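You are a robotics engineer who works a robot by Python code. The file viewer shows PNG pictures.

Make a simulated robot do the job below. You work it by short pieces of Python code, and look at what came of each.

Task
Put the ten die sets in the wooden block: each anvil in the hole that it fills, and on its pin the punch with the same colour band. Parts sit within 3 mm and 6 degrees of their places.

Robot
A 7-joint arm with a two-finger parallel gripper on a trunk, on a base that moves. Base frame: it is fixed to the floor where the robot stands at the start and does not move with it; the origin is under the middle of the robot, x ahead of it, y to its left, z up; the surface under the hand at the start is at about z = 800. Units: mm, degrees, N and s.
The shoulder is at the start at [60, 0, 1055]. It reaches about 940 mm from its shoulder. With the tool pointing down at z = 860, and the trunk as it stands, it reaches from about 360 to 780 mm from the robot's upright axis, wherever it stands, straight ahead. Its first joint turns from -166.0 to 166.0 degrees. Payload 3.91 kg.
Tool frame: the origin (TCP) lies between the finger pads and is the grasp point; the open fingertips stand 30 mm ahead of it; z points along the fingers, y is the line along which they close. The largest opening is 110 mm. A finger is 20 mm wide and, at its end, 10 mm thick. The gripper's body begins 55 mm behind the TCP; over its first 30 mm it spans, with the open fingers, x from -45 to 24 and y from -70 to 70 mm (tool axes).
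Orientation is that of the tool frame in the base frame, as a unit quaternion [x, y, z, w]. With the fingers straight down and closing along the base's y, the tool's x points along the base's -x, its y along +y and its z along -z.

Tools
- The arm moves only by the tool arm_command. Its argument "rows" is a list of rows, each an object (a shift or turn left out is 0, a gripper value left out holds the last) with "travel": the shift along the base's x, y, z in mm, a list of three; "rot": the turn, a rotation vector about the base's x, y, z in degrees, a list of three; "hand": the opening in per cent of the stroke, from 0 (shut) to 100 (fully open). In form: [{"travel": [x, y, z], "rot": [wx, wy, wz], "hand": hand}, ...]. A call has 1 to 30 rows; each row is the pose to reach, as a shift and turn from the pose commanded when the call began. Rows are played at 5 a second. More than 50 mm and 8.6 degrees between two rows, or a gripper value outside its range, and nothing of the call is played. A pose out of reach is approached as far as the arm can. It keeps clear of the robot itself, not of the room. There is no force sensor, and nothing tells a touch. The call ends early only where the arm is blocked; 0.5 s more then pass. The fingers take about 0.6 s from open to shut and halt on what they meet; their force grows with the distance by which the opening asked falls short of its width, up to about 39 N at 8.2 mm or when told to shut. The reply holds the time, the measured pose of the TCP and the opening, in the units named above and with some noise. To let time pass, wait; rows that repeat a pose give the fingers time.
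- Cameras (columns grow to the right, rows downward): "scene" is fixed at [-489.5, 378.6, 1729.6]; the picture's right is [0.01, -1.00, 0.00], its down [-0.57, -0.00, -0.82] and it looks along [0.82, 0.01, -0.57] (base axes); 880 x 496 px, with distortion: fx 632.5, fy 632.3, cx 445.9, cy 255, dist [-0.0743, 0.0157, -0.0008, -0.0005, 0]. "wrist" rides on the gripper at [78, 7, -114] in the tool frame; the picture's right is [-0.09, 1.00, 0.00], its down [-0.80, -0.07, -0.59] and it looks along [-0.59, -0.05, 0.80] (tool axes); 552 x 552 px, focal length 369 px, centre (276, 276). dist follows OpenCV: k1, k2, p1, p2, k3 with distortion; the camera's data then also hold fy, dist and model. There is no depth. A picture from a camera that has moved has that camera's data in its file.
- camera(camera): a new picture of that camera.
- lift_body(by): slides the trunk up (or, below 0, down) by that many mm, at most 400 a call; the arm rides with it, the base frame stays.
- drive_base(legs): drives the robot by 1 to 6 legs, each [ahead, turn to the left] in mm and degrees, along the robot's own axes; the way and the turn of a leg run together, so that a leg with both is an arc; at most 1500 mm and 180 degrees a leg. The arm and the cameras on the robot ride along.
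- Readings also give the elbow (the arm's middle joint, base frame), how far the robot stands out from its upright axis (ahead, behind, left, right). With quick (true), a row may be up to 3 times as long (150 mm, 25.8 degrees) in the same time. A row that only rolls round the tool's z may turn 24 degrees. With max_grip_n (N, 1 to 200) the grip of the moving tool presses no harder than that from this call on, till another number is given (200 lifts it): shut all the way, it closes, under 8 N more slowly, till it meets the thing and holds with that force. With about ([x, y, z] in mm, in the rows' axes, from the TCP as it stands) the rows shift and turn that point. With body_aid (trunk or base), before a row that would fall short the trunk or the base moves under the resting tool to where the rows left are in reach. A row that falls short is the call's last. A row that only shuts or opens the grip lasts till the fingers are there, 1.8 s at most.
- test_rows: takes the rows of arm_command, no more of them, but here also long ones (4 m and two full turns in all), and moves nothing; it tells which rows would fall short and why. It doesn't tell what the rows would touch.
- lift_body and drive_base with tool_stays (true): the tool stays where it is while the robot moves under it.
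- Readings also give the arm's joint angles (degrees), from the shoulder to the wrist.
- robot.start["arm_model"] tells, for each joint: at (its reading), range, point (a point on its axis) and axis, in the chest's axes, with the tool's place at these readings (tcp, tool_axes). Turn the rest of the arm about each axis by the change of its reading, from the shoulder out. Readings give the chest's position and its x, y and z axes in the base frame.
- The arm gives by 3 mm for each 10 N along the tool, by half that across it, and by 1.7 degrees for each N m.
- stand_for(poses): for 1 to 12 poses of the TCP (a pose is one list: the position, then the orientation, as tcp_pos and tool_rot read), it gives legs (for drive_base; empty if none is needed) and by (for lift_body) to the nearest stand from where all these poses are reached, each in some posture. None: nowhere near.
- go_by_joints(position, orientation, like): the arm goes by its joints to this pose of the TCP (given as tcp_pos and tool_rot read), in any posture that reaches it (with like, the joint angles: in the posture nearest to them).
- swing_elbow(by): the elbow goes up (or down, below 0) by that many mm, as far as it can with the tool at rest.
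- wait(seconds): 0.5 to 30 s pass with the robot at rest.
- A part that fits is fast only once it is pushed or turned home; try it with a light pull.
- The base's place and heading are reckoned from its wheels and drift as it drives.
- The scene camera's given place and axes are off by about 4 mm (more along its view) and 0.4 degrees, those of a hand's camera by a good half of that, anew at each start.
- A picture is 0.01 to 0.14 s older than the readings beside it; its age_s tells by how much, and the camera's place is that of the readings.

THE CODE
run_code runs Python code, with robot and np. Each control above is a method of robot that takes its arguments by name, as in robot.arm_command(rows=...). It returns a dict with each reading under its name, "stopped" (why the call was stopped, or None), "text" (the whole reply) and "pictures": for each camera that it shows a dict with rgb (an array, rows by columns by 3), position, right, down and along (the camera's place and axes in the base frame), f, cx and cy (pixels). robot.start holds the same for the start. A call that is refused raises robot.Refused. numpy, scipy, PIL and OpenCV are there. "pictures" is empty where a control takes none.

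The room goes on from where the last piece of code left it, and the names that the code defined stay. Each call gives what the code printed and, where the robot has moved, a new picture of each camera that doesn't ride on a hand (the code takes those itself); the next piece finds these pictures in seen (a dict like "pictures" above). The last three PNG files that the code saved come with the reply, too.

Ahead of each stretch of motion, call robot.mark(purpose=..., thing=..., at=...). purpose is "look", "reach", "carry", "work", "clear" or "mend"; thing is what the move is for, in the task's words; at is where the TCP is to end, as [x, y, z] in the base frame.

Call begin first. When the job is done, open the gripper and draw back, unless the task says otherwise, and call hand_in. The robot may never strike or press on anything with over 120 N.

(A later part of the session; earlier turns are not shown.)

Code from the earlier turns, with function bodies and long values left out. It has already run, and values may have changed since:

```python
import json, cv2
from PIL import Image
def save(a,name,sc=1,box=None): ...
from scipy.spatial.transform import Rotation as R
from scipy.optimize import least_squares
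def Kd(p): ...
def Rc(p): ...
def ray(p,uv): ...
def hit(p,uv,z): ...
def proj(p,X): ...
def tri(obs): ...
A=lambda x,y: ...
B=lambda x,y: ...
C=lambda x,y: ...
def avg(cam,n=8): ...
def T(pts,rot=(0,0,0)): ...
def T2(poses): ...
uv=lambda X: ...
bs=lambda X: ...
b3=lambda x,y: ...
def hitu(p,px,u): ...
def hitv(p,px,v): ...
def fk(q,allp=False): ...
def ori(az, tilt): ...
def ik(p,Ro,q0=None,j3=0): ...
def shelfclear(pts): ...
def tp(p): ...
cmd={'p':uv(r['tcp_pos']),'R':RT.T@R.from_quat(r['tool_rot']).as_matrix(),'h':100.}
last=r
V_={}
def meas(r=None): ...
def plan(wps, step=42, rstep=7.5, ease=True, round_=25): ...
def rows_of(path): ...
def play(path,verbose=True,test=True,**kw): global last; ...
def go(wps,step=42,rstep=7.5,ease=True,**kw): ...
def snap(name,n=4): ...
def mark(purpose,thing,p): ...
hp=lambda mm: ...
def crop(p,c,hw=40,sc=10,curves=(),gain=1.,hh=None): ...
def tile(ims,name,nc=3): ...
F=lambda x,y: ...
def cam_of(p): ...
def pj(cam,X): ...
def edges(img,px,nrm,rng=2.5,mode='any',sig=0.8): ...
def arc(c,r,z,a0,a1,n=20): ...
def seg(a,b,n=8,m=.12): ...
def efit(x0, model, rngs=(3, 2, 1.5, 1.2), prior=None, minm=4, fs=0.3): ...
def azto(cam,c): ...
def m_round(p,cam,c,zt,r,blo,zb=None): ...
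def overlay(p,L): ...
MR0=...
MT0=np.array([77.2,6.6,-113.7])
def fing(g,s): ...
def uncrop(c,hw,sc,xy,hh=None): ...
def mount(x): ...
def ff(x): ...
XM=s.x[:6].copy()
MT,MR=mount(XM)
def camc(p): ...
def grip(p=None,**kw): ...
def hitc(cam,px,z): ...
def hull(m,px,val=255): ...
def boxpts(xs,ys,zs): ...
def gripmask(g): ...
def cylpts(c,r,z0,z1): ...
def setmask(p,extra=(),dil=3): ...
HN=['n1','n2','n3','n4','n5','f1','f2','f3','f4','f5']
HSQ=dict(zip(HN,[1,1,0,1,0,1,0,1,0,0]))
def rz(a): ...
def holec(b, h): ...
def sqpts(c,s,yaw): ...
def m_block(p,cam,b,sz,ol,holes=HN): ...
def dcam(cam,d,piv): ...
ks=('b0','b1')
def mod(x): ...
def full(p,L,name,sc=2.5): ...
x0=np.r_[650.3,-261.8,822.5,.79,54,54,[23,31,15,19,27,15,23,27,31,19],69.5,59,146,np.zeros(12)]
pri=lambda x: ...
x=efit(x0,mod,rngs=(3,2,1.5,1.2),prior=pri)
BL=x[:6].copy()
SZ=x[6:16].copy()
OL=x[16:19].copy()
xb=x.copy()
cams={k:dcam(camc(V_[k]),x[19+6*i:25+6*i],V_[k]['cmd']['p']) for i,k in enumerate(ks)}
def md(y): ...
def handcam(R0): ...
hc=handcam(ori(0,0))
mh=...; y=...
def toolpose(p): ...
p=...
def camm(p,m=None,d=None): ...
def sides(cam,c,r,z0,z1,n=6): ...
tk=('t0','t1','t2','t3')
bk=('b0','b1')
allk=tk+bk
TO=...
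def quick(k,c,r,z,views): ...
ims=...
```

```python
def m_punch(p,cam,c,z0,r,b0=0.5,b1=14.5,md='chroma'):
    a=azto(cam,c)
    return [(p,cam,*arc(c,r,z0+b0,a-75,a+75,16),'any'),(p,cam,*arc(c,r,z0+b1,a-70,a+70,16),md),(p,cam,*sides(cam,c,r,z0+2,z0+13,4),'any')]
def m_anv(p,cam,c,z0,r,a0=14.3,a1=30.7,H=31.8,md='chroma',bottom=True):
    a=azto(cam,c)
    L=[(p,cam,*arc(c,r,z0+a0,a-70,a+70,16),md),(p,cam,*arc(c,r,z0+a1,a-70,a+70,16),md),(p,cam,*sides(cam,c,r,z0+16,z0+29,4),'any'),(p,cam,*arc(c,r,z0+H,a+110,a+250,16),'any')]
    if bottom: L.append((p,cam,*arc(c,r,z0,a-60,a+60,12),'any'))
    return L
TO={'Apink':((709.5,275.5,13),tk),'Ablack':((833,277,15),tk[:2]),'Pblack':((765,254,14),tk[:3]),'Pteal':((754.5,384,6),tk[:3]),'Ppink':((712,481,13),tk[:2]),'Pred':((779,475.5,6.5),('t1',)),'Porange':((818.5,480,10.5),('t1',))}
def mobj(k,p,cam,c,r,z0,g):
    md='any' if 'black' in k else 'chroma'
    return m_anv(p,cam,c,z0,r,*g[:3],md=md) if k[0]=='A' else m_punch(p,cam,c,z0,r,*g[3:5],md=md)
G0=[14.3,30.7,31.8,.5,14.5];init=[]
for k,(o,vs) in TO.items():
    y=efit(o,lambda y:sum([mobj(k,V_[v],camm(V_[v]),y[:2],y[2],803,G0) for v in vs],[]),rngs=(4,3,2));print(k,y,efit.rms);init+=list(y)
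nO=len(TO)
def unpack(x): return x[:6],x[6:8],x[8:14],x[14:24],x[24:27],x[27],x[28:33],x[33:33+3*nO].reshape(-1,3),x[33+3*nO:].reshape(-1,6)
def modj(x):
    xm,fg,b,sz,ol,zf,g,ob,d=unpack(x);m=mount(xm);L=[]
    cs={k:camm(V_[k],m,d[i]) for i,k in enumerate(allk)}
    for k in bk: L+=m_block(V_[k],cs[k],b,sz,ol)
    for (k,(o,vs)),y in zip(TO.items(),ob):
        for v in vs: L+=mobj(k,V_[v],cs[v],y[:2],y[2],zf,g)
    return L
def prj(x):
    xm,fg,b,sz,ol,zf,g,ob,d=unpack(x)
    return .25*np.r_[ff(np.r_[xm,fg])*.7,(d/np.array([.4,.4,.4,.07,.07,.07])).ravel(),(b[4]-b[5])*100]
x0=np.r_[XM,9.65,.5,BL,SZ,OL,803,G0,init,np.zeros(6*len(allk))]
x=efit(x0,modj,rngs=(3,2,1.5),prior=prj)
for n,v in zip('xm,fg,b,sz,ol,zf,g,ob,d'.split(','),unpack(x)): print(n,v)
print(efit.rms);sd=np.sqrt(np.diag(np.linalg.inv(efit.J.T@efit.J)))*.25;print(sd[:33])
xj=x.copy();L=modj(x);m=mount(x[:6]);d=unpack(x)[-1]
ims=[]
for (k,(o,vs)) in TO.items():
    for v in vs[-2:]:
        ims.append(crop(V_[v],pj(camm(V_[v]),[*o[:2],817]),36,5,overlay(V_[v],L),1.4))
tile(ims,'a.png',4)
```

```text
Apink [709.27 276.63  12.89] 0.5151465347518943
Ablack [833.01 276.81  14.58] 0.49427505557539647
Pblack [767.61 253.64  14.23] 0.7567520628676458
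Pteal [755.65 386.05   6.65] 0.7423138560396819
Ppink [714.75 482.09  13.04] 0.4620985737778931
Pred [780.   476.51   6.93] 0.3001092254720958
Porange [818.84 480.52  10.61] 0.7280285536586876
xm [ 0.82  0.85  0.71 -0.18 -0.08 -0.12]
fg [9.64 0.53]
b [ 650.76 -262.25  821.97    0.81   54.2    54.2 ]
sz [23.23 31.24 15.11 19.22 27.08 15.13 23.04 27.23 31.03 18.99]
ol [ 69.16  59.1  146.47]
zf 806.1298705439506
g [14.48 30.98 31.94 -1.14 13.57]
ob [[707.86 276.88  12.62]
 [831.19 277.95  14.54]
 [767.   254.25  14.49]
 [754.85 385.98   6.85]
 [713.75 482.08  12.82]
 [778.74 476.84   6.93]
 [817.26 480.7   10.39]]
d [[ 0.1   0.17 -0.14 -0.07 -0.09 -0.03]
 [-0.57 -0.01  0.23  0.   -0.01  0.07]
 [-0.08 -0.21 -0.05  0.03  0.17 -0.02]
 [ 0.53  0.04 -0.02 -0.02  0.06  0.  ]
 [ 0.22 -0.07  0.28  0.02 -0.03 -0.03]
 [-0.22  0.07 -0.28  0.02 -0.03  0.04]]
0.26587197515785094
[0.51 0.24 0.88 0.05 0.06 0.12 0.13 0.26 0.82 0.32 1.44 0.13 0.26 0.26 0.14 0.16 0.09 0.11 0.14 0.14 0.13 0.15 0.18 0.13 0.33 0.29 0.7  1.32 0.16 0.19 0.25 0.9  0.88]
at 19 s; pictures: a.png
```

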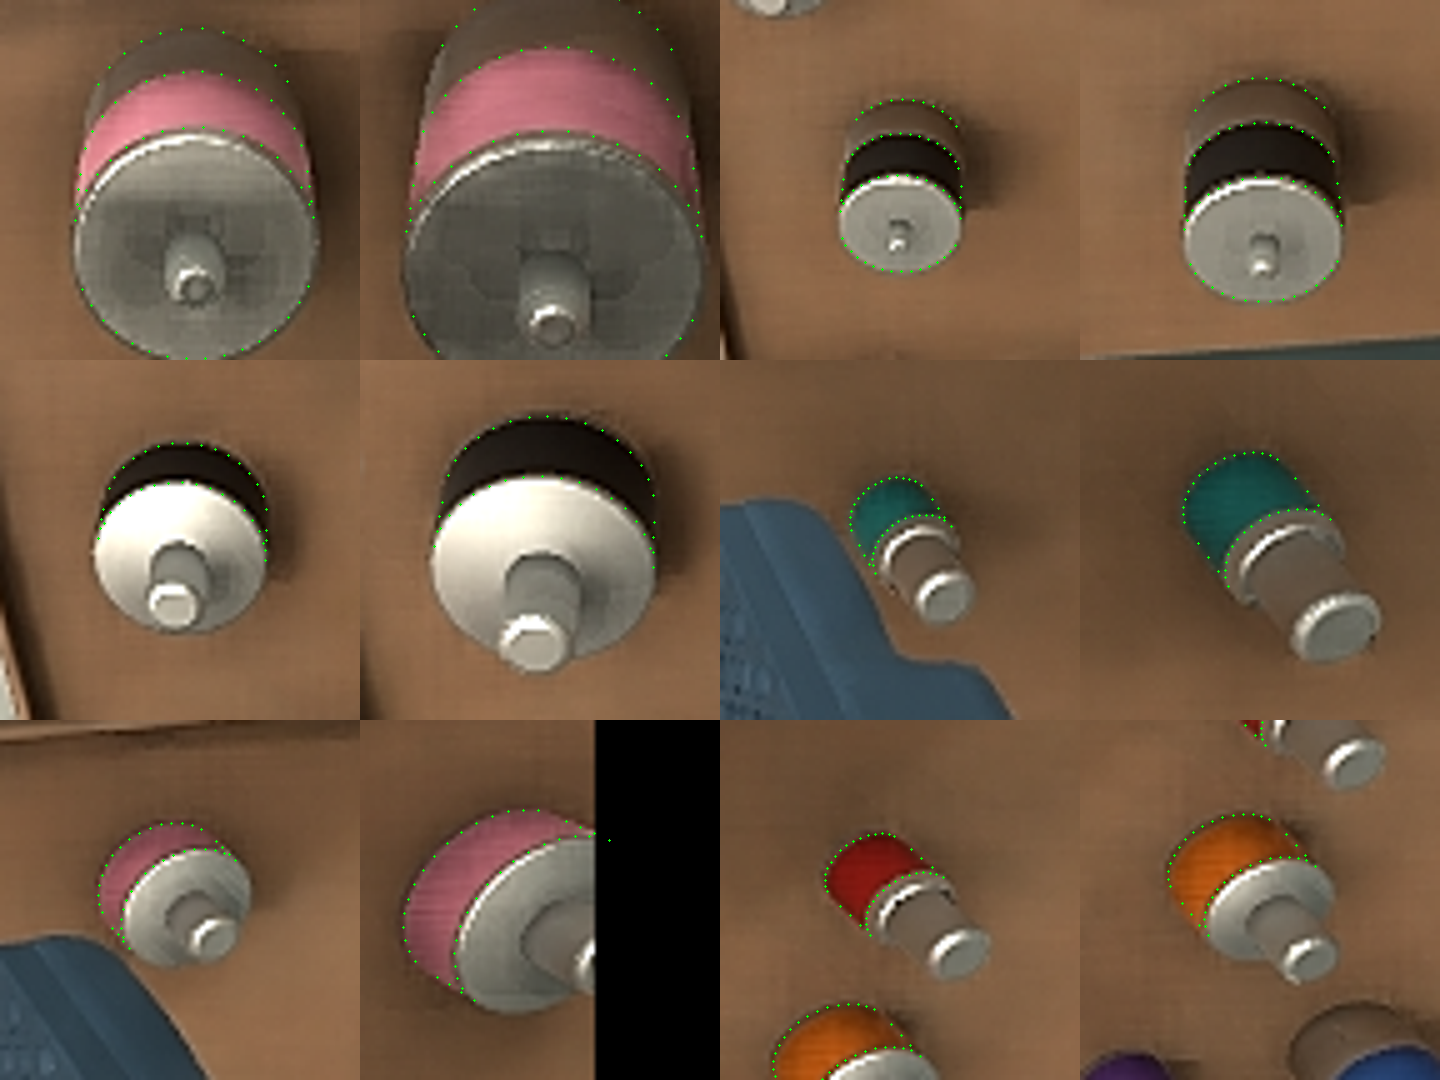

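```python
xm,fg,BL,SZ,OL,ZF,G,ob,d=[np.copy(a) for a in unpack(xj)]
XM=xm;MT,MR=mount(XM);ZF=805.6
def snap(name,n=4):
    p=tp(avg('wrist',n));p['cmd']=dict(cmd);p['tcp']=meas();p['gap']=last['finger_gap'];p['q']=last['joint angles'];p['tool']=toolpose(p);V_[name]=p;return p
hc=handcam(ori(0,0));zb=ZF-V_['g_pink']['tool'][0][2]
for k in('g_pink','b0','b1'):
    p=dict(V_[k]);p['mask']=gripmask(p['gap'])
    mh=lambda y:m_anv(p,hc,y[:2],zb,y[2],*G[:3])
    y=efit([0,0,12.7],mh);print(k,zb,y,efit.rms)
held={'o':ori(0,0).T@np.r_[y[:2],zb],'r':y[2],'R0':ori(0,0)}
def locate(p,holes=HN,extra=(),rngs=(4,2.5,1.5,1.2)):
    setmask(p,extra)
    mb=lambda d:m_block(p,camm(p,None,d),BL,SZ,OL,holes)
    d=efit(np.zeros(6),mb,rngs=rngs,prior=lambda d:.25*d/np.array([1,1,1,.1,.1,.1]))
    p['d']=d;p['L']=mb(d);t,Rt=p['tool'];p['true']=(t+d[:3],R.from_rotvec(d[3:],degrees=True).as_matrix()@Rt);return d
H=holec(BL,'n5');print(H)
tgt=H+[0,0,5]-ori(0,0)@held['o']
go([(tgt+[0,6,12],None),(tgt,None)],step=25);p=snap('h_pink')
d=locate(p,extra=[pj(hc,cylpts(y[:2],y[2]+.2,zb,zb+40))]);print(d,efit.rms,efit.n,'true-cmd',p['true'][0]-cmd['p'])
print('part bottom - hole',p['true'][0]+p['true'][1]@held['o']-H)
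full(p,p['L'],'a.png');tile([crop(p,pj(hc,[0,0,-35]),55,10,overlay(p,p['L']),1.1)],'b.png')
```

```text
g_pink -52.0639802446949 [-0.02 -0.12 12.65] 0.25386334028288415
b0 -52.0639802446949 [ 0.21  0.08 12.83] 0.46790232018799477
b1 -52.0639802446949 [-0.04  0.08 12.59] 0.27851966133511213
[ 625.2  -371.02  821.97]
t 20.2 cmd [ 625.24 -371.1   879.04] err [ 0.14  0.79 -0.64] rot [ 0.11 -0.02  0.02] gap 24.7 elb [ 475.  -66. 1176.] ch 1006.1  {"joints allow a turn about the tool's z of": [250.0, -120.0]}
[ 1.1  -0.01 -0.07  0.07 -0.06 -0.02] 0.15515102566285488 146 true-cmd [ 0.94  0.19 -0.29]
part bottom - hole [1.13 0.29 4.71]
at 20 s; pictures: scene, a.png, b.png
```

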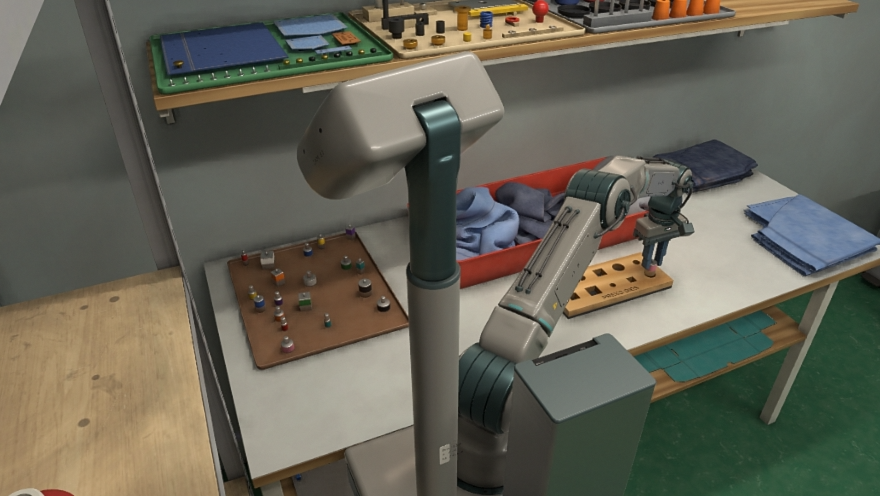

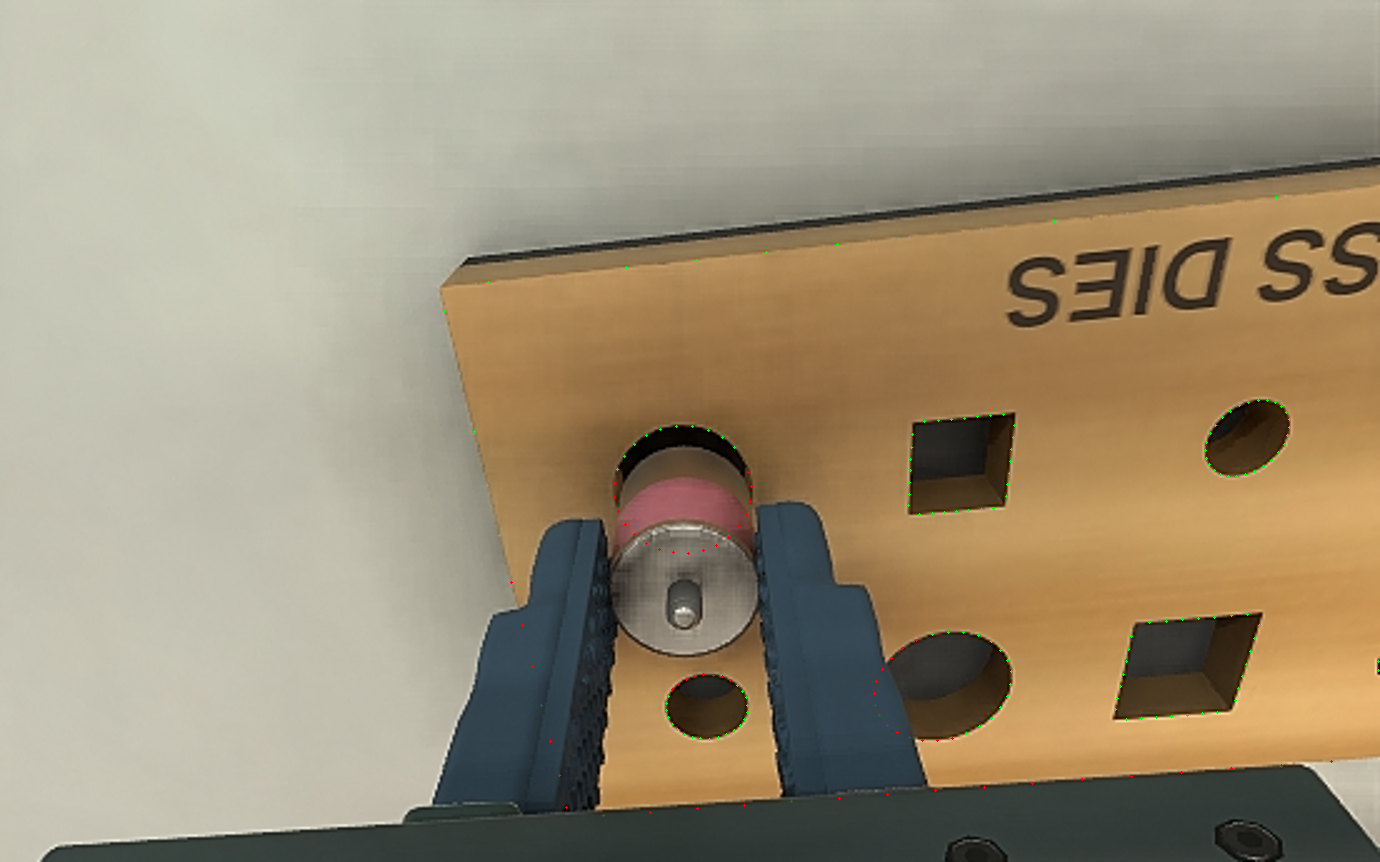

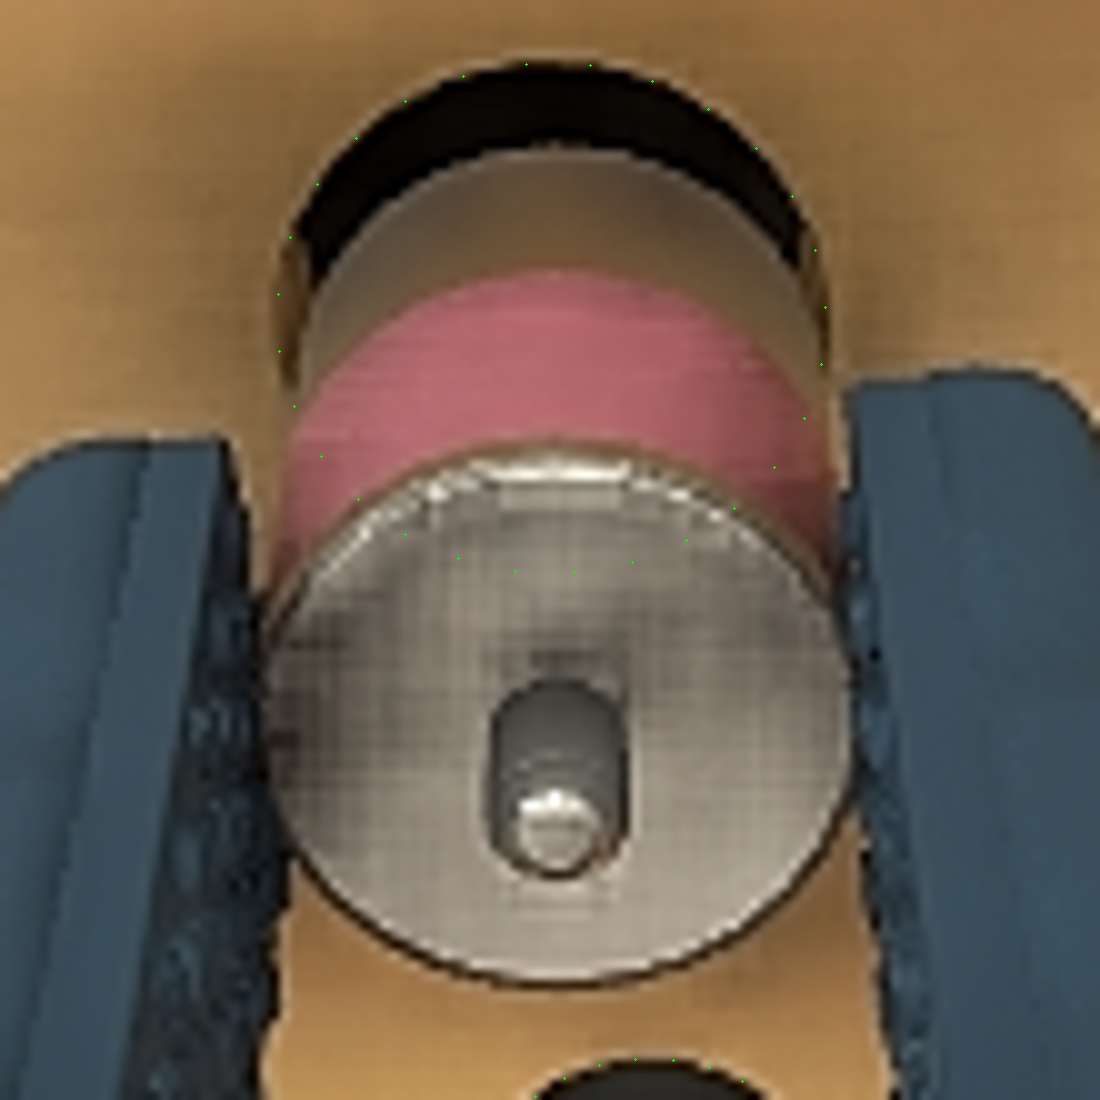

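```python
c=cmd['p']+[-1.4,-.3,0]
play([(c+[0,0,-1.5],cmd['R'],0),(c+[0,0,-5],cmd['R'],0),(c+[0,0,-8.5],cmd['R'],0)]);p=snap('i_pink')
d=locate(p,extra=[pj(hc,cylpts(y[:2],y[2]+.6,zb,zb+40))]);print(d,efit.rms,efit.n,'true-cmd',p['true'][0]-cmd['p'])
print('part bottom - hole',p['true'][0]+p['true'][1]@held['o']-H)
tile([crop(p,pj(hc,[0,0,-35]),55,10,overlay(p,p['L']),1.1)],'b.png')
```

```text
t 21.2 cmd [ 623.84 -371.4   870.54] err [-0.67  0.52 -0.94] rot [ 0.11 -0.02  0.02] gap 24.7 elb [ 474.  -69. 1176.] ch 1006.1  {"joints allow a turn about the tool's z of": [250.0, -120.0]}
[ 0.33  0.06  0.13 -0.01  0.03  0.05] 0.13682273803100026 142 true-cmd [ 0.43  0.44 -0.83]
part bottom - hole [-0.83  0.21 -4.33]
at 21 s; pictures: scene, b.png
```

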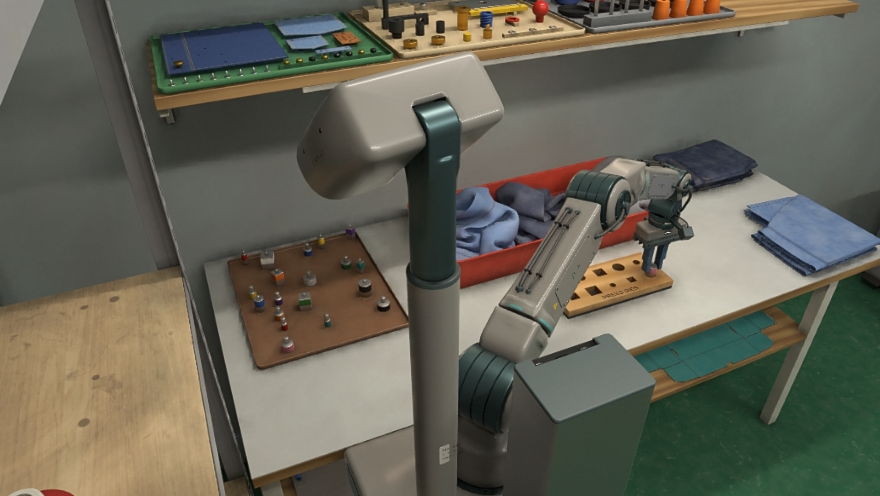

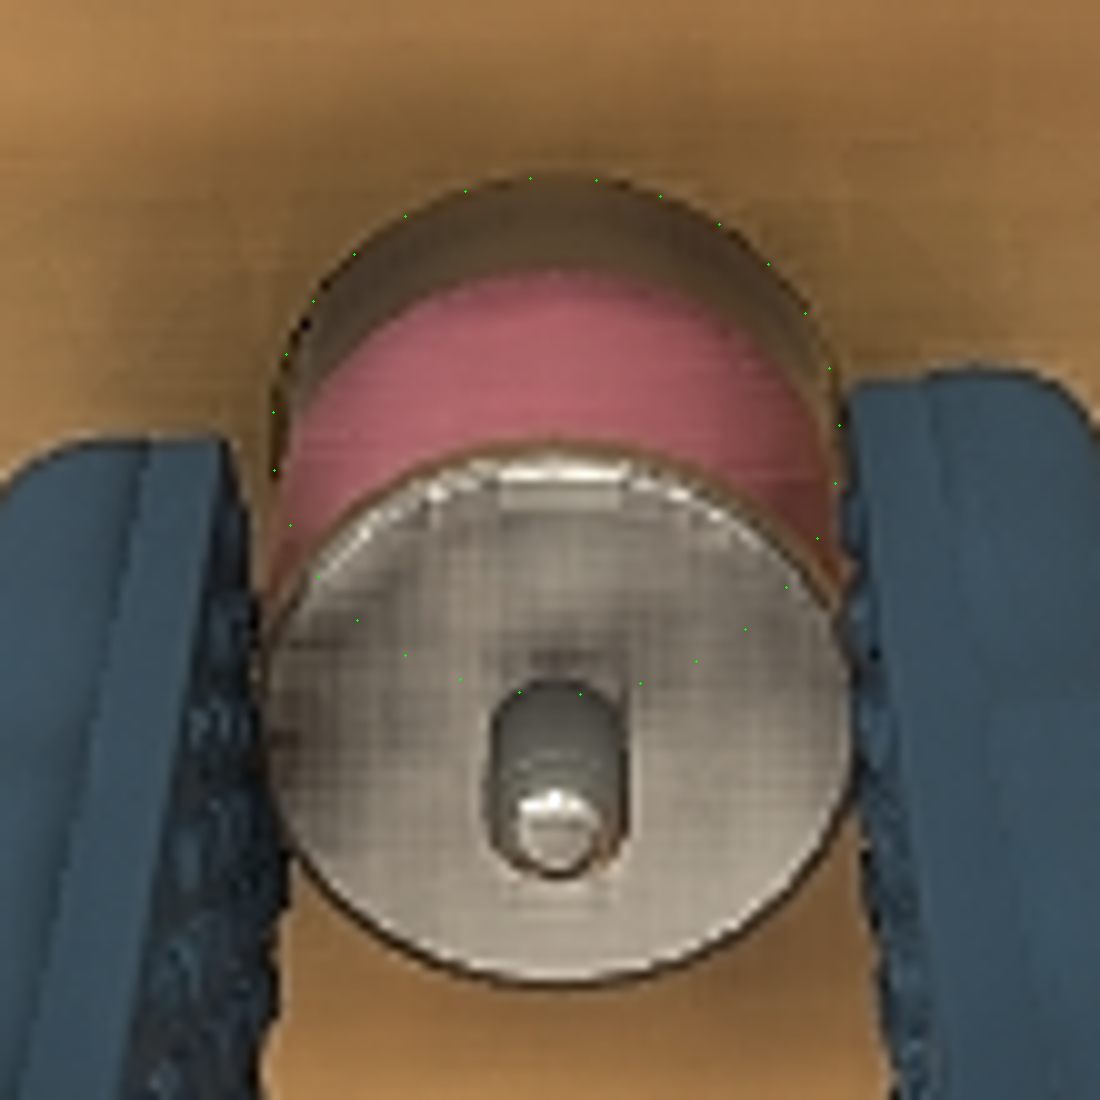

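```python
c=cmd['p']+[.4,-.1,0]
play([(c+[0,0,-dz],cmd['R'],0) for dz in(5,10,13,14.5)]);p=snap('s_pink')
d=locate(p,extra=[pj(hc,cylpts(y[:2],y[2]+.6,zb,zb+40))]);print(d,efit.rms,efit.n,'true-cmd',p['true'][0]-cmd['p'])
print('part bottom - hole',p['true'][0]+p['true'][1]@held['o']-H)
q=dict(p);q['mask']=gripmask(p['gap']);print(efit([0,0,12.7],lambda y:m_anv(q,hc,y[:2],zb,y[2],*G[:3],bottom=False)[1:]))
tile([crop(p,pj(hc,[0,0,-35]),55,10,overlay(p,p['L']),1.1)],'b.png')
```

```text
t 22.1 cmd [ 624.24 -371.5   856.04] err [-0.65  0.33  6.06] rot [-0.16 -0.2   0.14] gap 24.7 elb [ 477.  -69. 1173.] ch 1005.6  {"joints allow a turn about the tool's z of": [260.0, -120.0]}
[ 0.18  0.39  1.35  0.02 -0.13 -0.02] 0.15188269518404504 119 true-cmd [-0.    0.34  6.13]
part bottom - hole [ -0.8   -0.13 -11.87]
[-0.08  0.01 12.6 ]
at 22 s; pictures: scene, b.png
```

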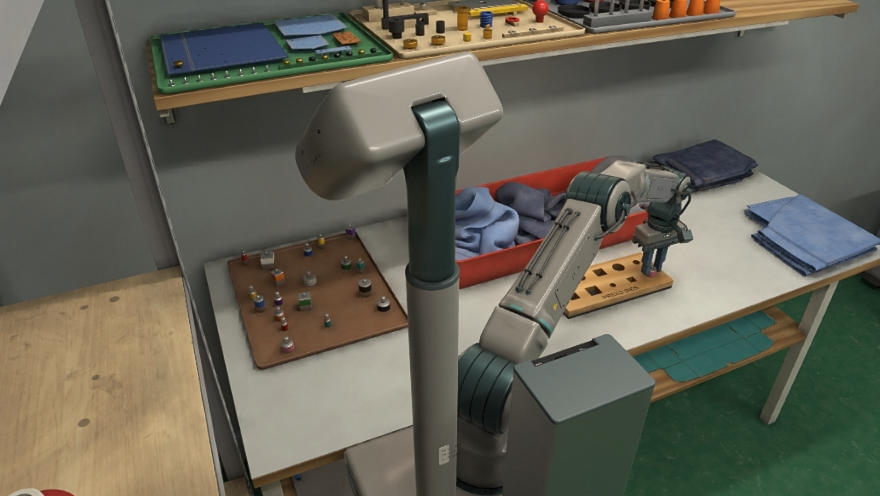

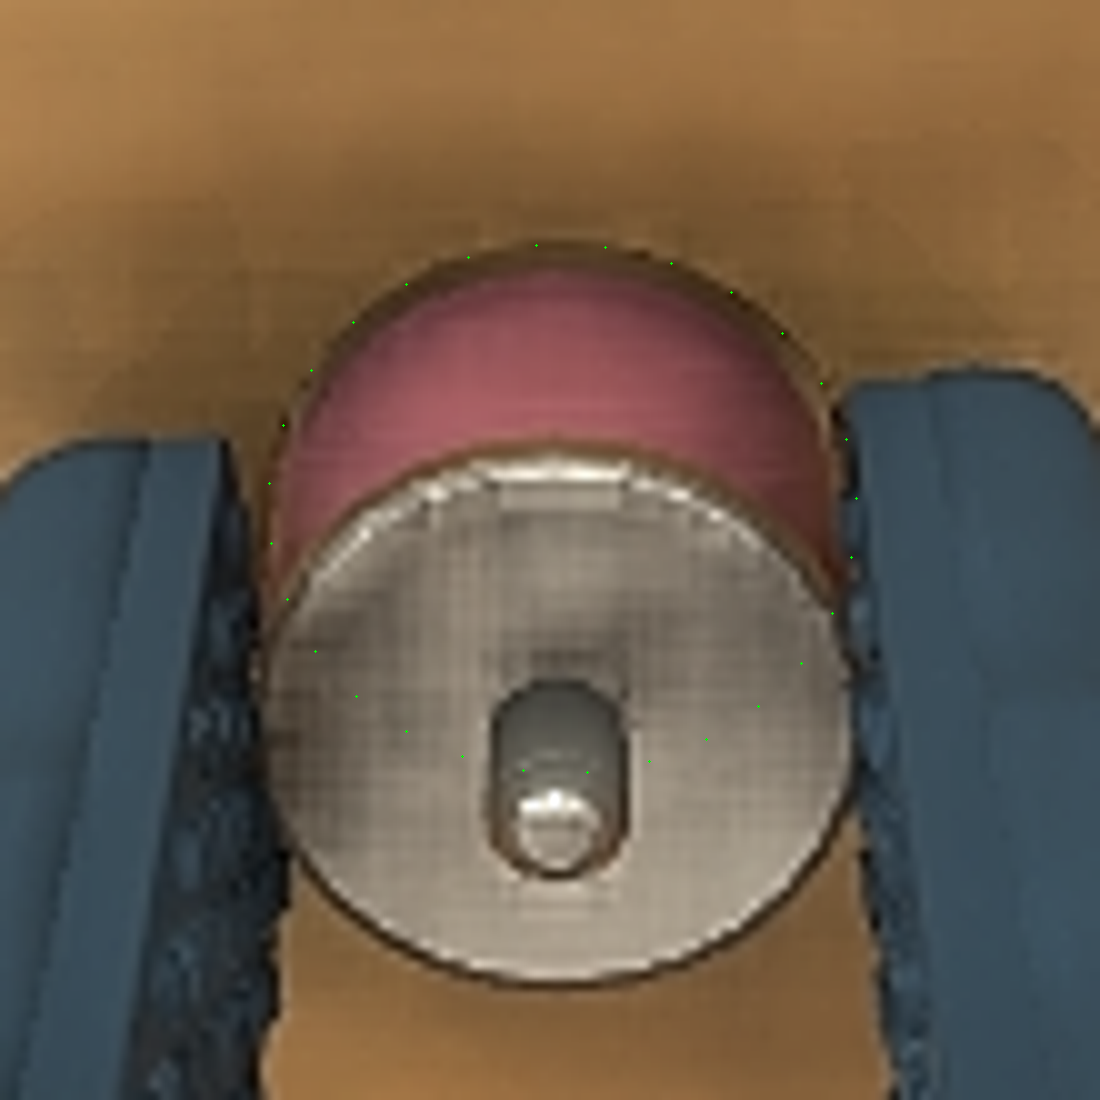

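```python
mark('clear','pink anvil',cmd['p']+[0,0,55])
c=cmd['p'].copy();Rm=cmd['R']
play([(c+[0,0,5],Rm,hp(25)),(c+[0,0,5],Rm,hp(38)),(c+[0,0,6],Rm,hp(38)),(c+[0,0,20],Rm,hp(38)),(c+[0,5,45],Rm,hp(44)),(c+[2,30,62],Rm,hp(48)),(c+[4,55,66],Rm,hp(48))])
p=snap('r_pink');save(p['rgb'],'a.png',2.5,(0,0,552,345))
mark('reach','black anvil',[832,278,855])
go([([700,60,940],None,hp(60)),([825,270,925],None,hp(50)),([832.5,278,895],None,hp(48))]);p=snap('t4');save(p['rgb'],'b.png',2.5,(0,0,552,345))
```

```text
t 24.0 cmd [ 628.24 -316.5   922.04] err [-0.5   1.22 -0.34] rot [-0.27 -0.18  0.14] gap 47.8 elb [ 467.  -19. 1238.] ch 1005.1  {"joints allow a turn about the tool's z of": [260.0, -140.0]}
t 28.2 cmd [832.5 278.  895. ] err [ 0.89 -0.94 -0.1 ] rot [-0.16 -0.2  -0.2 ] gap 47.4 elb [ 543.  251. 1296.] ch 1005.1  {"joints allow a turn about the tool's z of": [210.0, -220.0]}
at 28 s; pictures: scene, a.png, b.png
```

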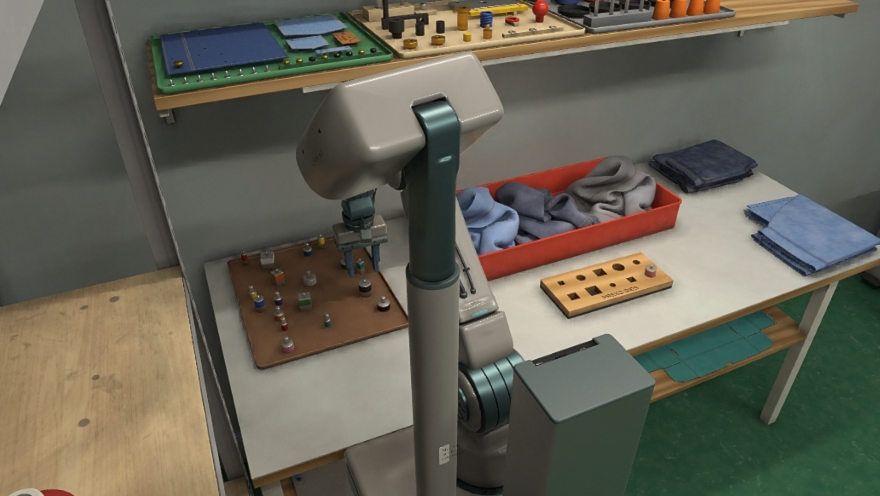

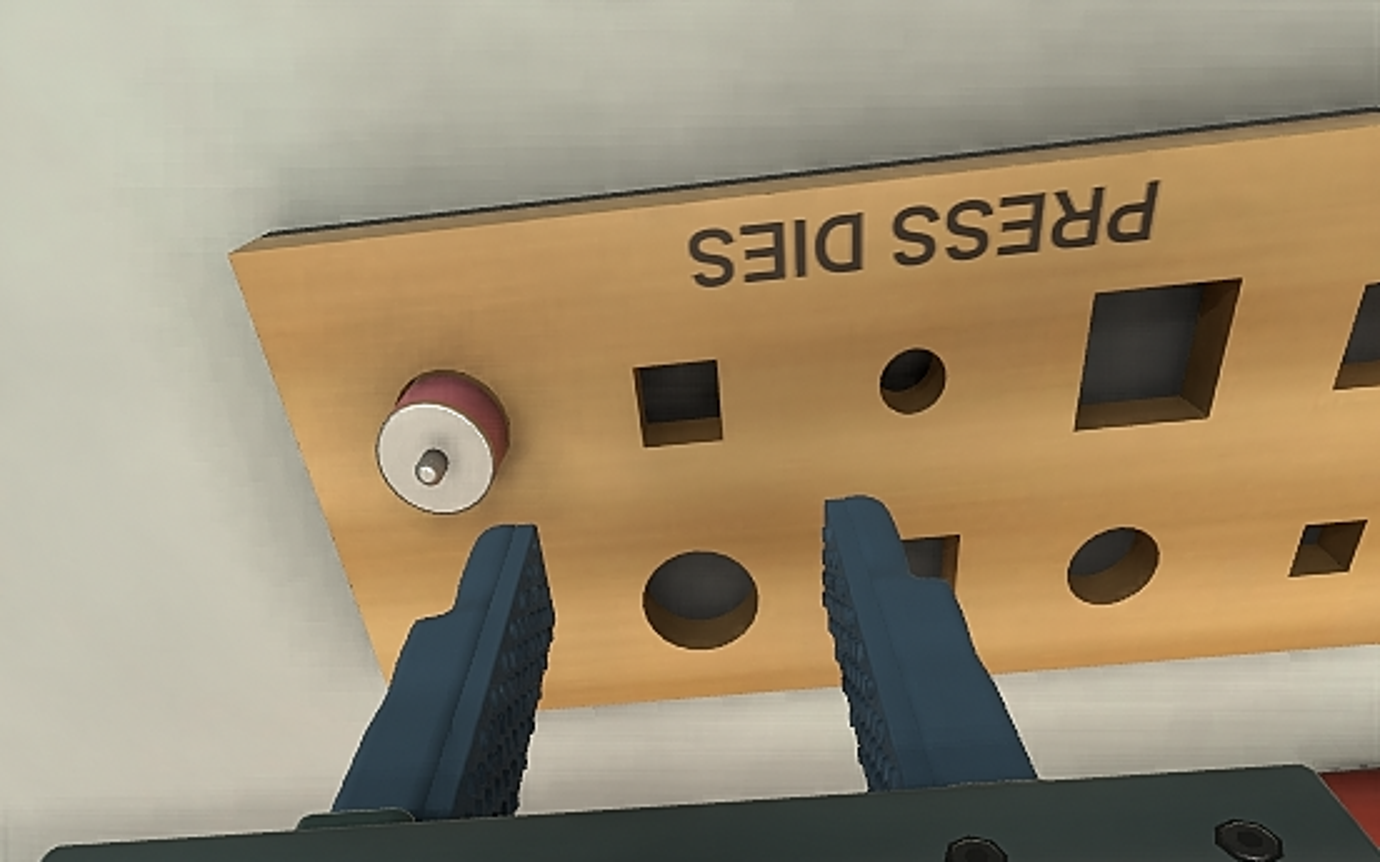

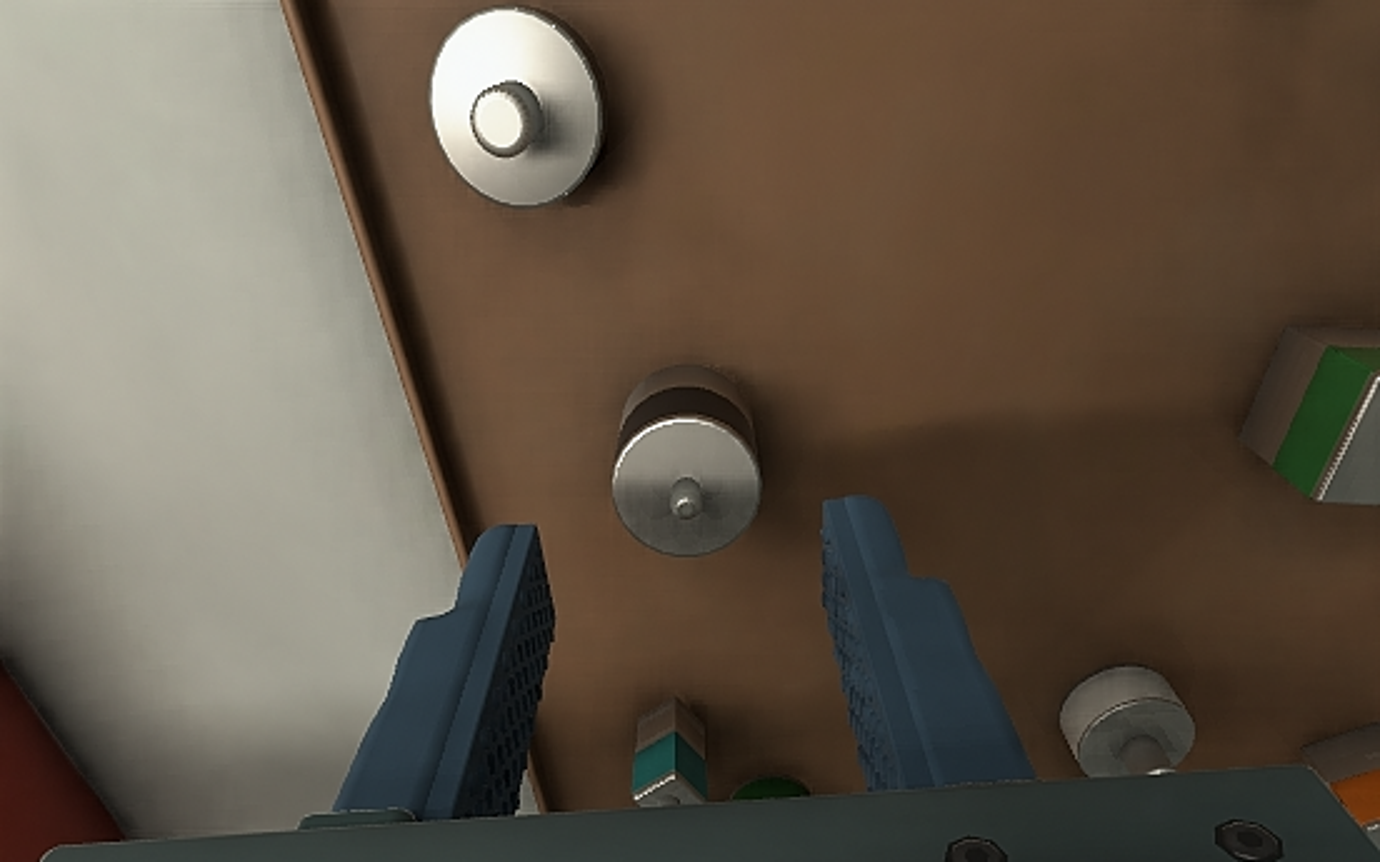

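```python
setmask(V_['t4'],dil=2)
p=V_['r_pink'];Hp=holec(BL,'n5');setmask(p,[pj(camm(p),cylpts(Hp,14,823,850))])
seat=dict(p);setmask(seat,dil=2)
tk=('t0','t1','t2','t3','t4');bk=('b0','b1','h_pink','i_pink','r_pink');allk=tk+bk
TO['Ablack']=(TO['Ablack'][0],('t0','t1','t4'))
def pin(p,cam,c,z,r): return (p,cam,*arc(c,r,z,0,340,16),'any')
NX=12
def modj2(x):
    e=x[-NX:];x=x[:-NX]
    xm,fg,b,sz,ol,zf,g,ob,d=unpack(x);m=mount(xm);L=[]
    cs={k:camm(V_[k],m,d[i]) for i,k in enumerate(allk)}
    for k in bk: L+=m_block(V_[k],cs[k],b,sz,ol)
    for (k,(o,vs)),y in zip(TO.items(),ob):
        for v in vs: L+=mobj(k,V_[v],cs[v],y[:2],y[2],zf,g)
    y=ob[2];L.append((V_['t4'],cs['t4'],*arc(y[:2],y[2]-e[0],zf+e[1],150,390,20),'any'))
    for v in('t0','t1','t2'):
        a=azto(cs[v],y[:2]);L.append((V_[v],cs[v],*arc(y[:2],y[2]-e[0],zf+e[1],a+100,a+150,6),'any'));L.append((V_[v],cs[v],*arc(y[:2],y[2]-e[0],zf+e[1],a-150,a-100,6),'any'))
    L+=m_anv(seat,cs['r_pink'],e[2:4],e[4],ob[0][2],*g[:3],bottom=False)[1:]
    return L
def prj2(x): return np.r_[prj(x[:-NX]),x[-7:],x[-NX]*.3]
x0=np.r_[xj[:33+3*nO],np.zeros(6*len(allk)),0,16,Hp[0],Hp[1],807.5,np.zeros(7)]
x0[27]=804;x0[33:33+3*nO]+=np.array([[1,0,.1]]*nO).ravel()
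x=efit(x0,modj2,rngs=(3,2,1.5),prior=prj2)
for n,v in zip('xm,fg,b,sz,ol,zf,g,ob,d'.split(','),unpack(x[:-NX])): print(n,v)
print(x[-NX:],efit.rms);sd=np.sqrt(np.diag(np.linalg.inv(efit.J.T@efit.J)))*.25;print(sd[:33],sd[-NX:])
L=modj2(x);xj2=x.copy()
tile([crop(V_['t4'],F(686,470),50,7,overlay(V_['t4'],L),1.4),crop(V_['t4'],F(518,125),50,7,overlay(V_['t4'],L),1.),crop(seat,F(442,442),50,7,overlay(seat,L),1.1),crop(V_['t4'],F(1255,420),50,7,(),1.8)],'a.png',2)
```

```text
xm [ 0.92  0.88  0.74 -0.19 -0.12 -0.07]
fg [9.64 0.53]
b [ 650.6  -262.42  821.97    0.76   54.17   54.17]
sz [23.23 31.22 15.12 19.21 27.07 15.13 23.05 27.25 31.06 19.06]
ol [ 69.12  59.13 146.43]
zf 804.0480287779694
g [14.42 31.37 32.33 -0.21 14.55]
ob [[708.79 276.81  12.71]
 [832.95 277.7   14.55]
 [767.89 254.03  14.57]
 [755.84 386.36   6.87]
 [714.73 482.94  12.9 ]
 [779.96 477.54   6.93]
 [818.8  481.56  10.58]]
d [[ 0.04  0.24  0.08 -0.05 -0.09 -0.05]
 [-0.26 -0.03  0.21  0.01  0.02  0.05]
 [ 0.19 -0.24 -0.26  0.02  0.19 -0.05]
 [ 0.71  0.06 -0.42 -0.02  0.09  0.  ]
 [-0.66 -0.04  0.33 -0.03 -0.53  0.07]
 [ 0.14 -0.21  0.15  0.01 -0.01 -0.03]
 [-0.4  -0.03 -0.39  0.   -0.02  0.03]
 [ 0.9  -0.09 -0.13  0.04 -0.03 -0.02]
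 [ 0.13 -0.04  0.04 -0.02  0.05  0.04]
 [-0.63  0.54  0.29  0.07 -0.02 -0.03]]
[   0.22   15.52  626.93 -372.38  804.33    0.      0.      0.      0.      0.      0.      0.  ] 0.2545897872802863
[0.5  0.19 0.88 0.04 0.04 0.09 0.12 0.26 0.66 0.29 1.09 0.1  0.17 0.17 0.1  0.1  0.05 0.06 0.09 0.08 0.09 0.09 0.11 0.07 0.21 0.19 0.45 1.22 0.14 0.17 0.21 0.36 0.37] [0.07 0.35 0.67 0.38 1.34 0.25 0.25 0.25 0.25 0.25 0.25 0.25]
at 28 s; pictures: a.png
```

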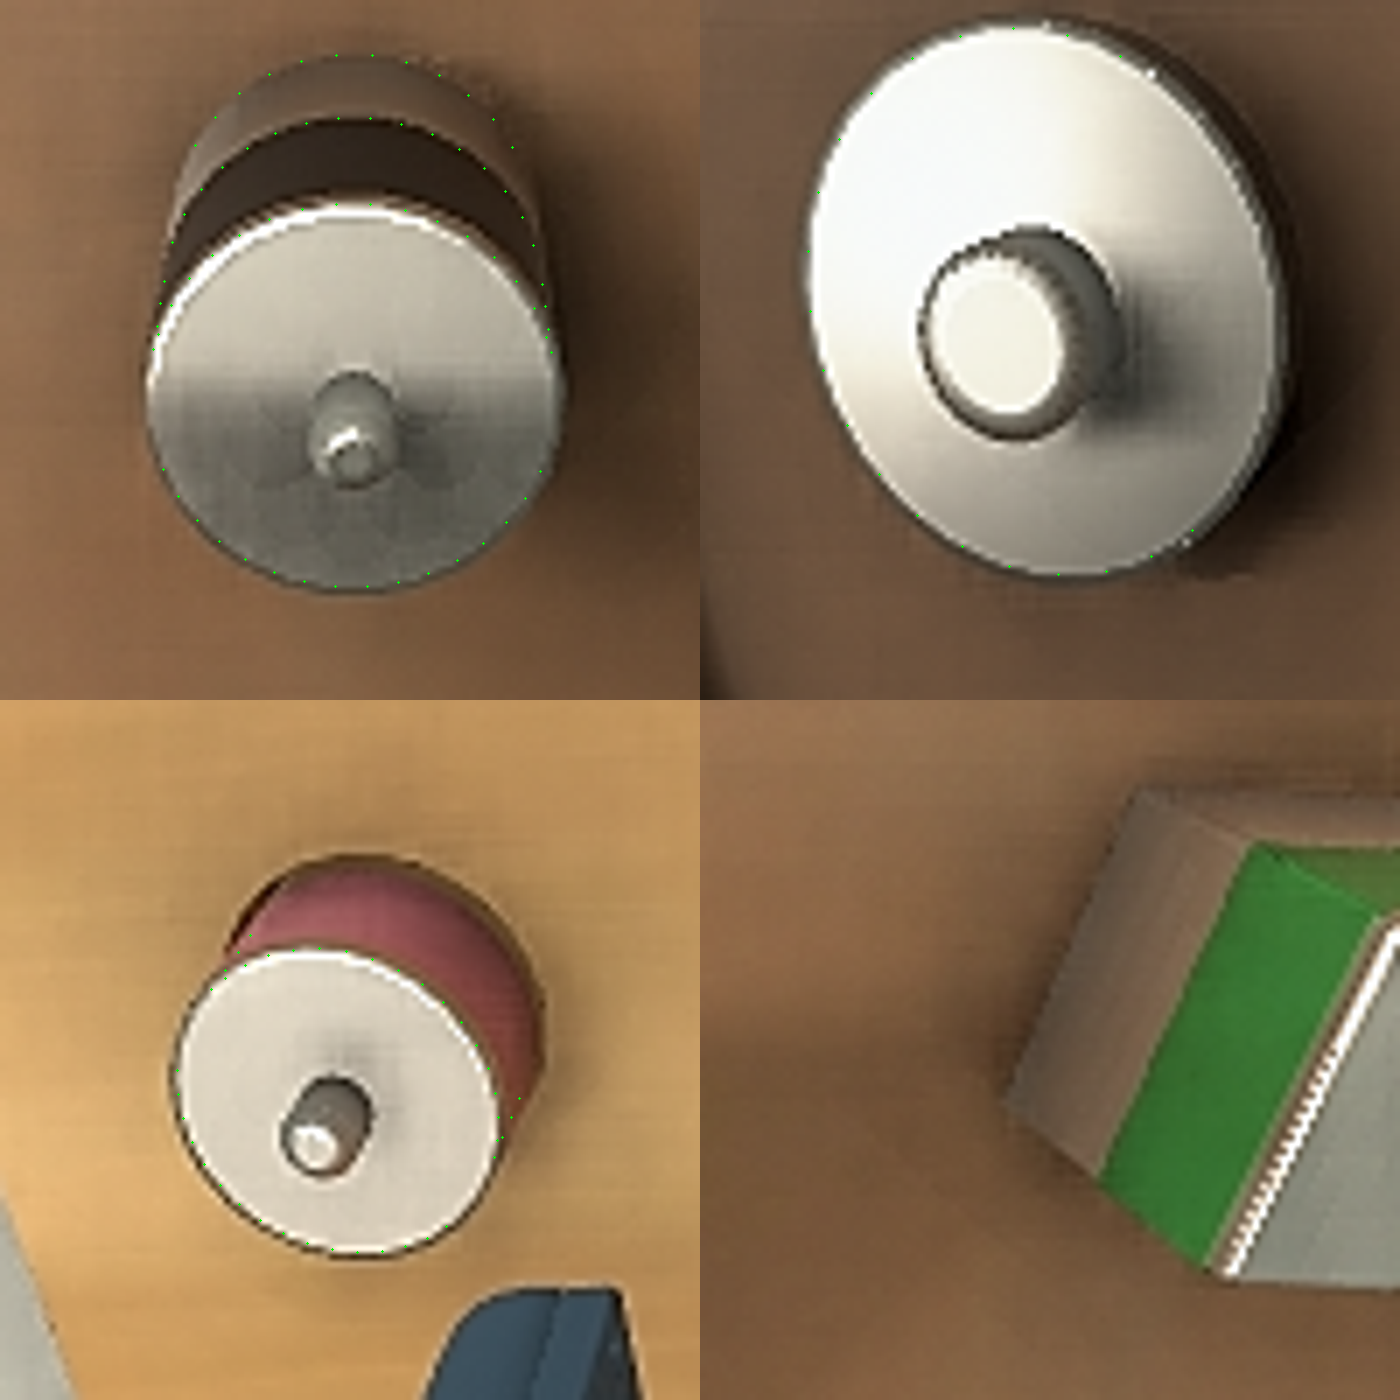

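```python
def efit(x0,model,rngs=(3,2,1.5,1.2),prior=None,minm=4,fs=.3):
    x=np.array(x0,float)
    for rg in rngs:
        obs=[]
        for p,cam,X,Tn,mode in model(x):
            a=pj(cam,X);t=pj(cam,X+.1*Tn)-a;t/=np.linalg.norm(t,axis=1)[:,None];n=np.c_[t[:,1],-t[:,0]]
            off,m=edges(p['rgb'],a,n,rg,mode);w=np.clip(m/15,0,1)*(m>minm)*((a>3).all(1)&(a<548).all(1))
            if 'mask' in p:
                ai=np.clip(a.round().astype(int),0,551);w=w*(p['mask'][ai[:,1],ai[:,0]]==0)
            obs.append((a+n*off[:,None],n,w))
        def f(x):
            e=np.concatenate([((pj(cam,X)-o)*n).sum(1)*w for (p,cam,X,Tn,mode),(o,n,w) in zip(model(x),obs)])
            f.e=e;e=e*np.sqrt(2/(np.sqrt(1+(e/fs)**2)+1))
            return np.r_[e,np.ravel(prior(x))] if prior else e
        s=least_squares(f,x,x_scale='jac');x=s.x
    f(x);nw=sum((o[2]>0).sum() for o in obs)
    efit.obs=obs;efit.rms=round(float(np.sqrt((f.e**2).sum()/max(nw,1))),3);efit.n=nw;efit.J=s.jac
    return x
xm,fg,BL,SZ,OL,zf,G,ob,d=[np.copy(a) for a in unpack(xj2[:-NX])]
XM=xm;MT,MR=mount(XM);ZF=803.8;G=np.array([14.45,31.3,32.3,0,14.6]);SEAT=13.7
AN={'pink':(0,25.4,'n5'),'black':(0,29.4,'f4'),'blue':(0,21.4,'f2'),'yellow':(0,17.4,'f5'),'red':(0,13.4,'n3'),'white':(1,29.4,'n2'),'green':(1,25.4,'f3'),'orange':(1,21.4,'n1'),'purple':(1,17.4,'n4'),'teal':(1,13.4,'f1')}
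def m_sq(p,cam,c,z0,s,yaw,md='chroma',bottom=True,a0=None):
    a0,a1,H_=G[:3];L=[];q=sqpts([c[0],c[1],z0],s,yaw);vis=[];up=np.array([0,0,1.])
    for i in range(4):
        m=(q[i]+q[(i+1)%4])/2;n=m-np.array([c[0],c[1],z0]);n/=np.linalg.norm(n);v=cam[0]-m-20*up;vis.append(n@v/np.linalg.norm(v))
    vis=getattr(m_sq,'fix',{}).setdefault((id(p),),vis) if hasattr(m_sq,'fix') else vis
    for i in range(4):
        a,b=q[i],q[(i+1)%4]
        if vis[i]>.12:
            L+=[(p,cam,*seg(a+a0*up,b+a0*up),md),(p,cam,*seg(a+a1*up,b+a1*up),md)]
            if bottom: L.append((p,cam,*seg(a,b),'any'))
        elif vis[i]<0: L.append((p,cam,*seg(a+H_*up,b+H_*up),'any'))
        if (vis[i]>0)!=(vis[i-1]>0): L.append((p,cam,*seg(a+16*up,a+30*up,5,0),'any'))
    return L
def m_A(k,p,cam,y,z0,bottom=True):  # y: u,v,size,yaw
    md='any' if k in('black','white') else 'chroma'
    return m_sq(p,cam,y[:2],z0,y[2],y[3],md,bottom) if AN[k][0] else m_anv(p,cam,y[:2],z0,y[2]/2,*G[:3],md=md,bottom=bottom)
def fitA(k,views,y0,z0,rngs=(4,3,2,1.5),bottom=True,ssz=.3):
    m_sq.fix={}
    mo=lambda y:sum([m_A(k,p,cam,y,z0,bottom) for p,cam in views],[])
    y=efit(y0,mo,rngs=rngs,prior=lambda y:[(y[2]-AN[k][1])*.25/ssz,(y[3]-y0[3])*(1e-3 if AN[k][0] else 1)]);fitA.L=mo(y);return y
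def gpose(c,ztop,az,tilt,depth=None):
    depth=depth or (11.5+2*min(tilt/20,1));Rm=ori(az,tilt);a=5*min(tilt/30,1)
    tip=np.array([c[0]+a*np.cos(np.radians(az)),c[1]+a*np.sin(np.radians(az)),ztop-depth+10*np.sin(np.radians(tilt))])
    return tip-30*Rm[:,2],Rm
def apts(k,y,z0,z1=None,pad=.3):
    z1=z0+33 if z1 is None else z1
    X=np.array(sqpts([y[0],y[1],z0],y[2]+2*pad,y[3])+sqpts([y[0],y[1],z1],y[2]+2*pad,y[3])) if AN[k][0] else cylpts(y[:2],y[2]/2+pad,z0,z1)
    return np.vstack([X,cylpts(y[:2],3.3,z1,z1+10)])
placed={'pink':1}   # 1 anvil, 2 with punch
def placed_masks(cam):
    ex=[]
    for k,st in placed.items():
        Hh=holec(BL,AN[k][2]);X=apts(k,[Hh[0],Hh[1],AN[k][1],BL[3]],Hh[2],Hh[2]+19,1.)
        if st==2: X=np.vstack([X,cylpts(Hh,AN[k][1]/2+1,Hh[2]+19,Hh[2]+38),cylpts(Hh,6,Hh[2]+38,Hh[2]+56)])
        if ((X-cam[0])@cam[1][:,2]).min()>30: ex.append(np.clip(pj(cam,X),-3000,3000))
    return ex
def inhand(k,p,y0=None,bottom=True):
    # the held anvil in a frame that is upright, with its origin at the TCP and the heading of the grasp
    q=dict(p);q['mask']=gripmask(p['gap']);hc=handcam(held['R0'])
    y=fitA(k,[(q,hc)],held['y'] if y0 is None else y0,held['zb'],rngs=(3,2,1.5,1.2),bottom=bottom);held['y']=y
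    held['o']=held['R0'].T@np.r_[y[:2],held['zb']];held['px']=pj(hc,apts(k,y,held['zb']))
    inhand.im=crop(q,pj(hc,[y[0],y[1],held['zb']+18]),55,6,overlay(q,fitA.L),1.3);return y
def takeA(k,y,az,tilt,show=True):
    global held
    pg,Rm=gpose(y,ZF+G[2],az,tilt)
    path=plan([(pg,Rm)],step=22);path.append((pg,Rm,0.));play(path);p=snap('g_'+k)
    t,Rt=p['tool'];held={'k':k,'R0':Rt,'zb':ZF-t[2],'az':az,'tilt':tilt}
    y0=np.r_[y[:2]-t[:2],y[2],az if AN[k][0] else 0];n=np.array([-np.sin(np.radians(az)),np.cos(np.radians(az))]);y0[:2]-=n*(y0[:2]@n)
    print('in hand',inhand(k,p,y0),held['zb'],efit.rms,efit.n)
def errA(name,bottom=True):
    k=held['k'];p=snap(name);Hh=holec(BL,AN[k][2]);y=inhand(k,p,bottom=bottom);r1=efit.rms
    d=locate(p,holes=[h for h in HN if h not in [AN[j][2] for j in placed]],extra=[held['px']]+placed_masks(camm(p)))
    t,Rt=p['true'];e=t+Rt@held['o']-Hh;Rp=Rt@held['R0'].T;rv=R.from_matrix(Rp@rz(y[3])).as_euler('xyz',degrees=True)
    ey=(rv[2]-BL[3]+45)%90-45 if AN[k][0] else 0
    print('y',y,r1,'| d',d,efit.rms,efit.n,'| true-cmd',t-cmd['p'],'\n bottom-hole',e,'yaw err',round(ey,2),'lean',rv[:2])
    errA.p=p;return e,ey
def showA():
    p=errA.p;tile([inhand.im,crop(p,pj(handcam(held['R0']),[*held['y'][:2],held['zb']+8]),55,6,overlay(p,p['L']),1.1)],'b.png');full(p,p['L'],'a.png',2)
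p=V_['t4'];y=fitA('black',[(p,camm(p))],[833,277.7,29.4,0],ZF);print(y,efit.rms)
takeA('black',y,0,0)
Hh=holec(BL,'f4');tgt=Hh+[0,0,6]-ori(0,0)@held['o']
mark('carry','black anvil',tgt-[0,0,20])
c=cmd['p']
go([(c+[0,0,65],None),([700,60,940],None),(tgt+[0,40,50],None),(tgt+[0,0,22],None),(tgt,None)])
e,ey=errA('h_black');showA()
```

```text
[832.93 277.78  29.1    0.  ] 0.538
t 30.2 cmd [832.93 277.78 854.6 ] err [-0.48  0.12 -0.6 ] rot [-0.14 -0.09 -0.2 ] gap 28.8 elb [ 560.  250. 1274.] ch 1005.1  {"joints allow a turn about the tool's z of": [210.0, -220.0]}
in hand [-0.29 -0.18 29.73  0.  ] -50.71980819918974 0.534 48
t 34.5 cmd [ 678.75 -316.03  878.69] err [ 1.22 -1.26 -1.29] rot [ 0.14  0.09 -0.2 ] gap 28.8 elb [ 496.  -37. 1194.] ch 1005.1  {"joints allow a turn about the tool's z of": [250.0, -130.0]}
y [-0.15 -0.05 30.28  0.  ] 0.371 | d [ 0.05  0.12 -0.1  -0.    0.12  0.03] 0.168 179 | true-cmd [ 0.51 -0.75 -0.84] 
 bottom-hole [ 0.64 -0.48  5.16] yaw err 0 lean [0.14 0.08]
at 34 s; pictures: scene, b.png, a.png
```

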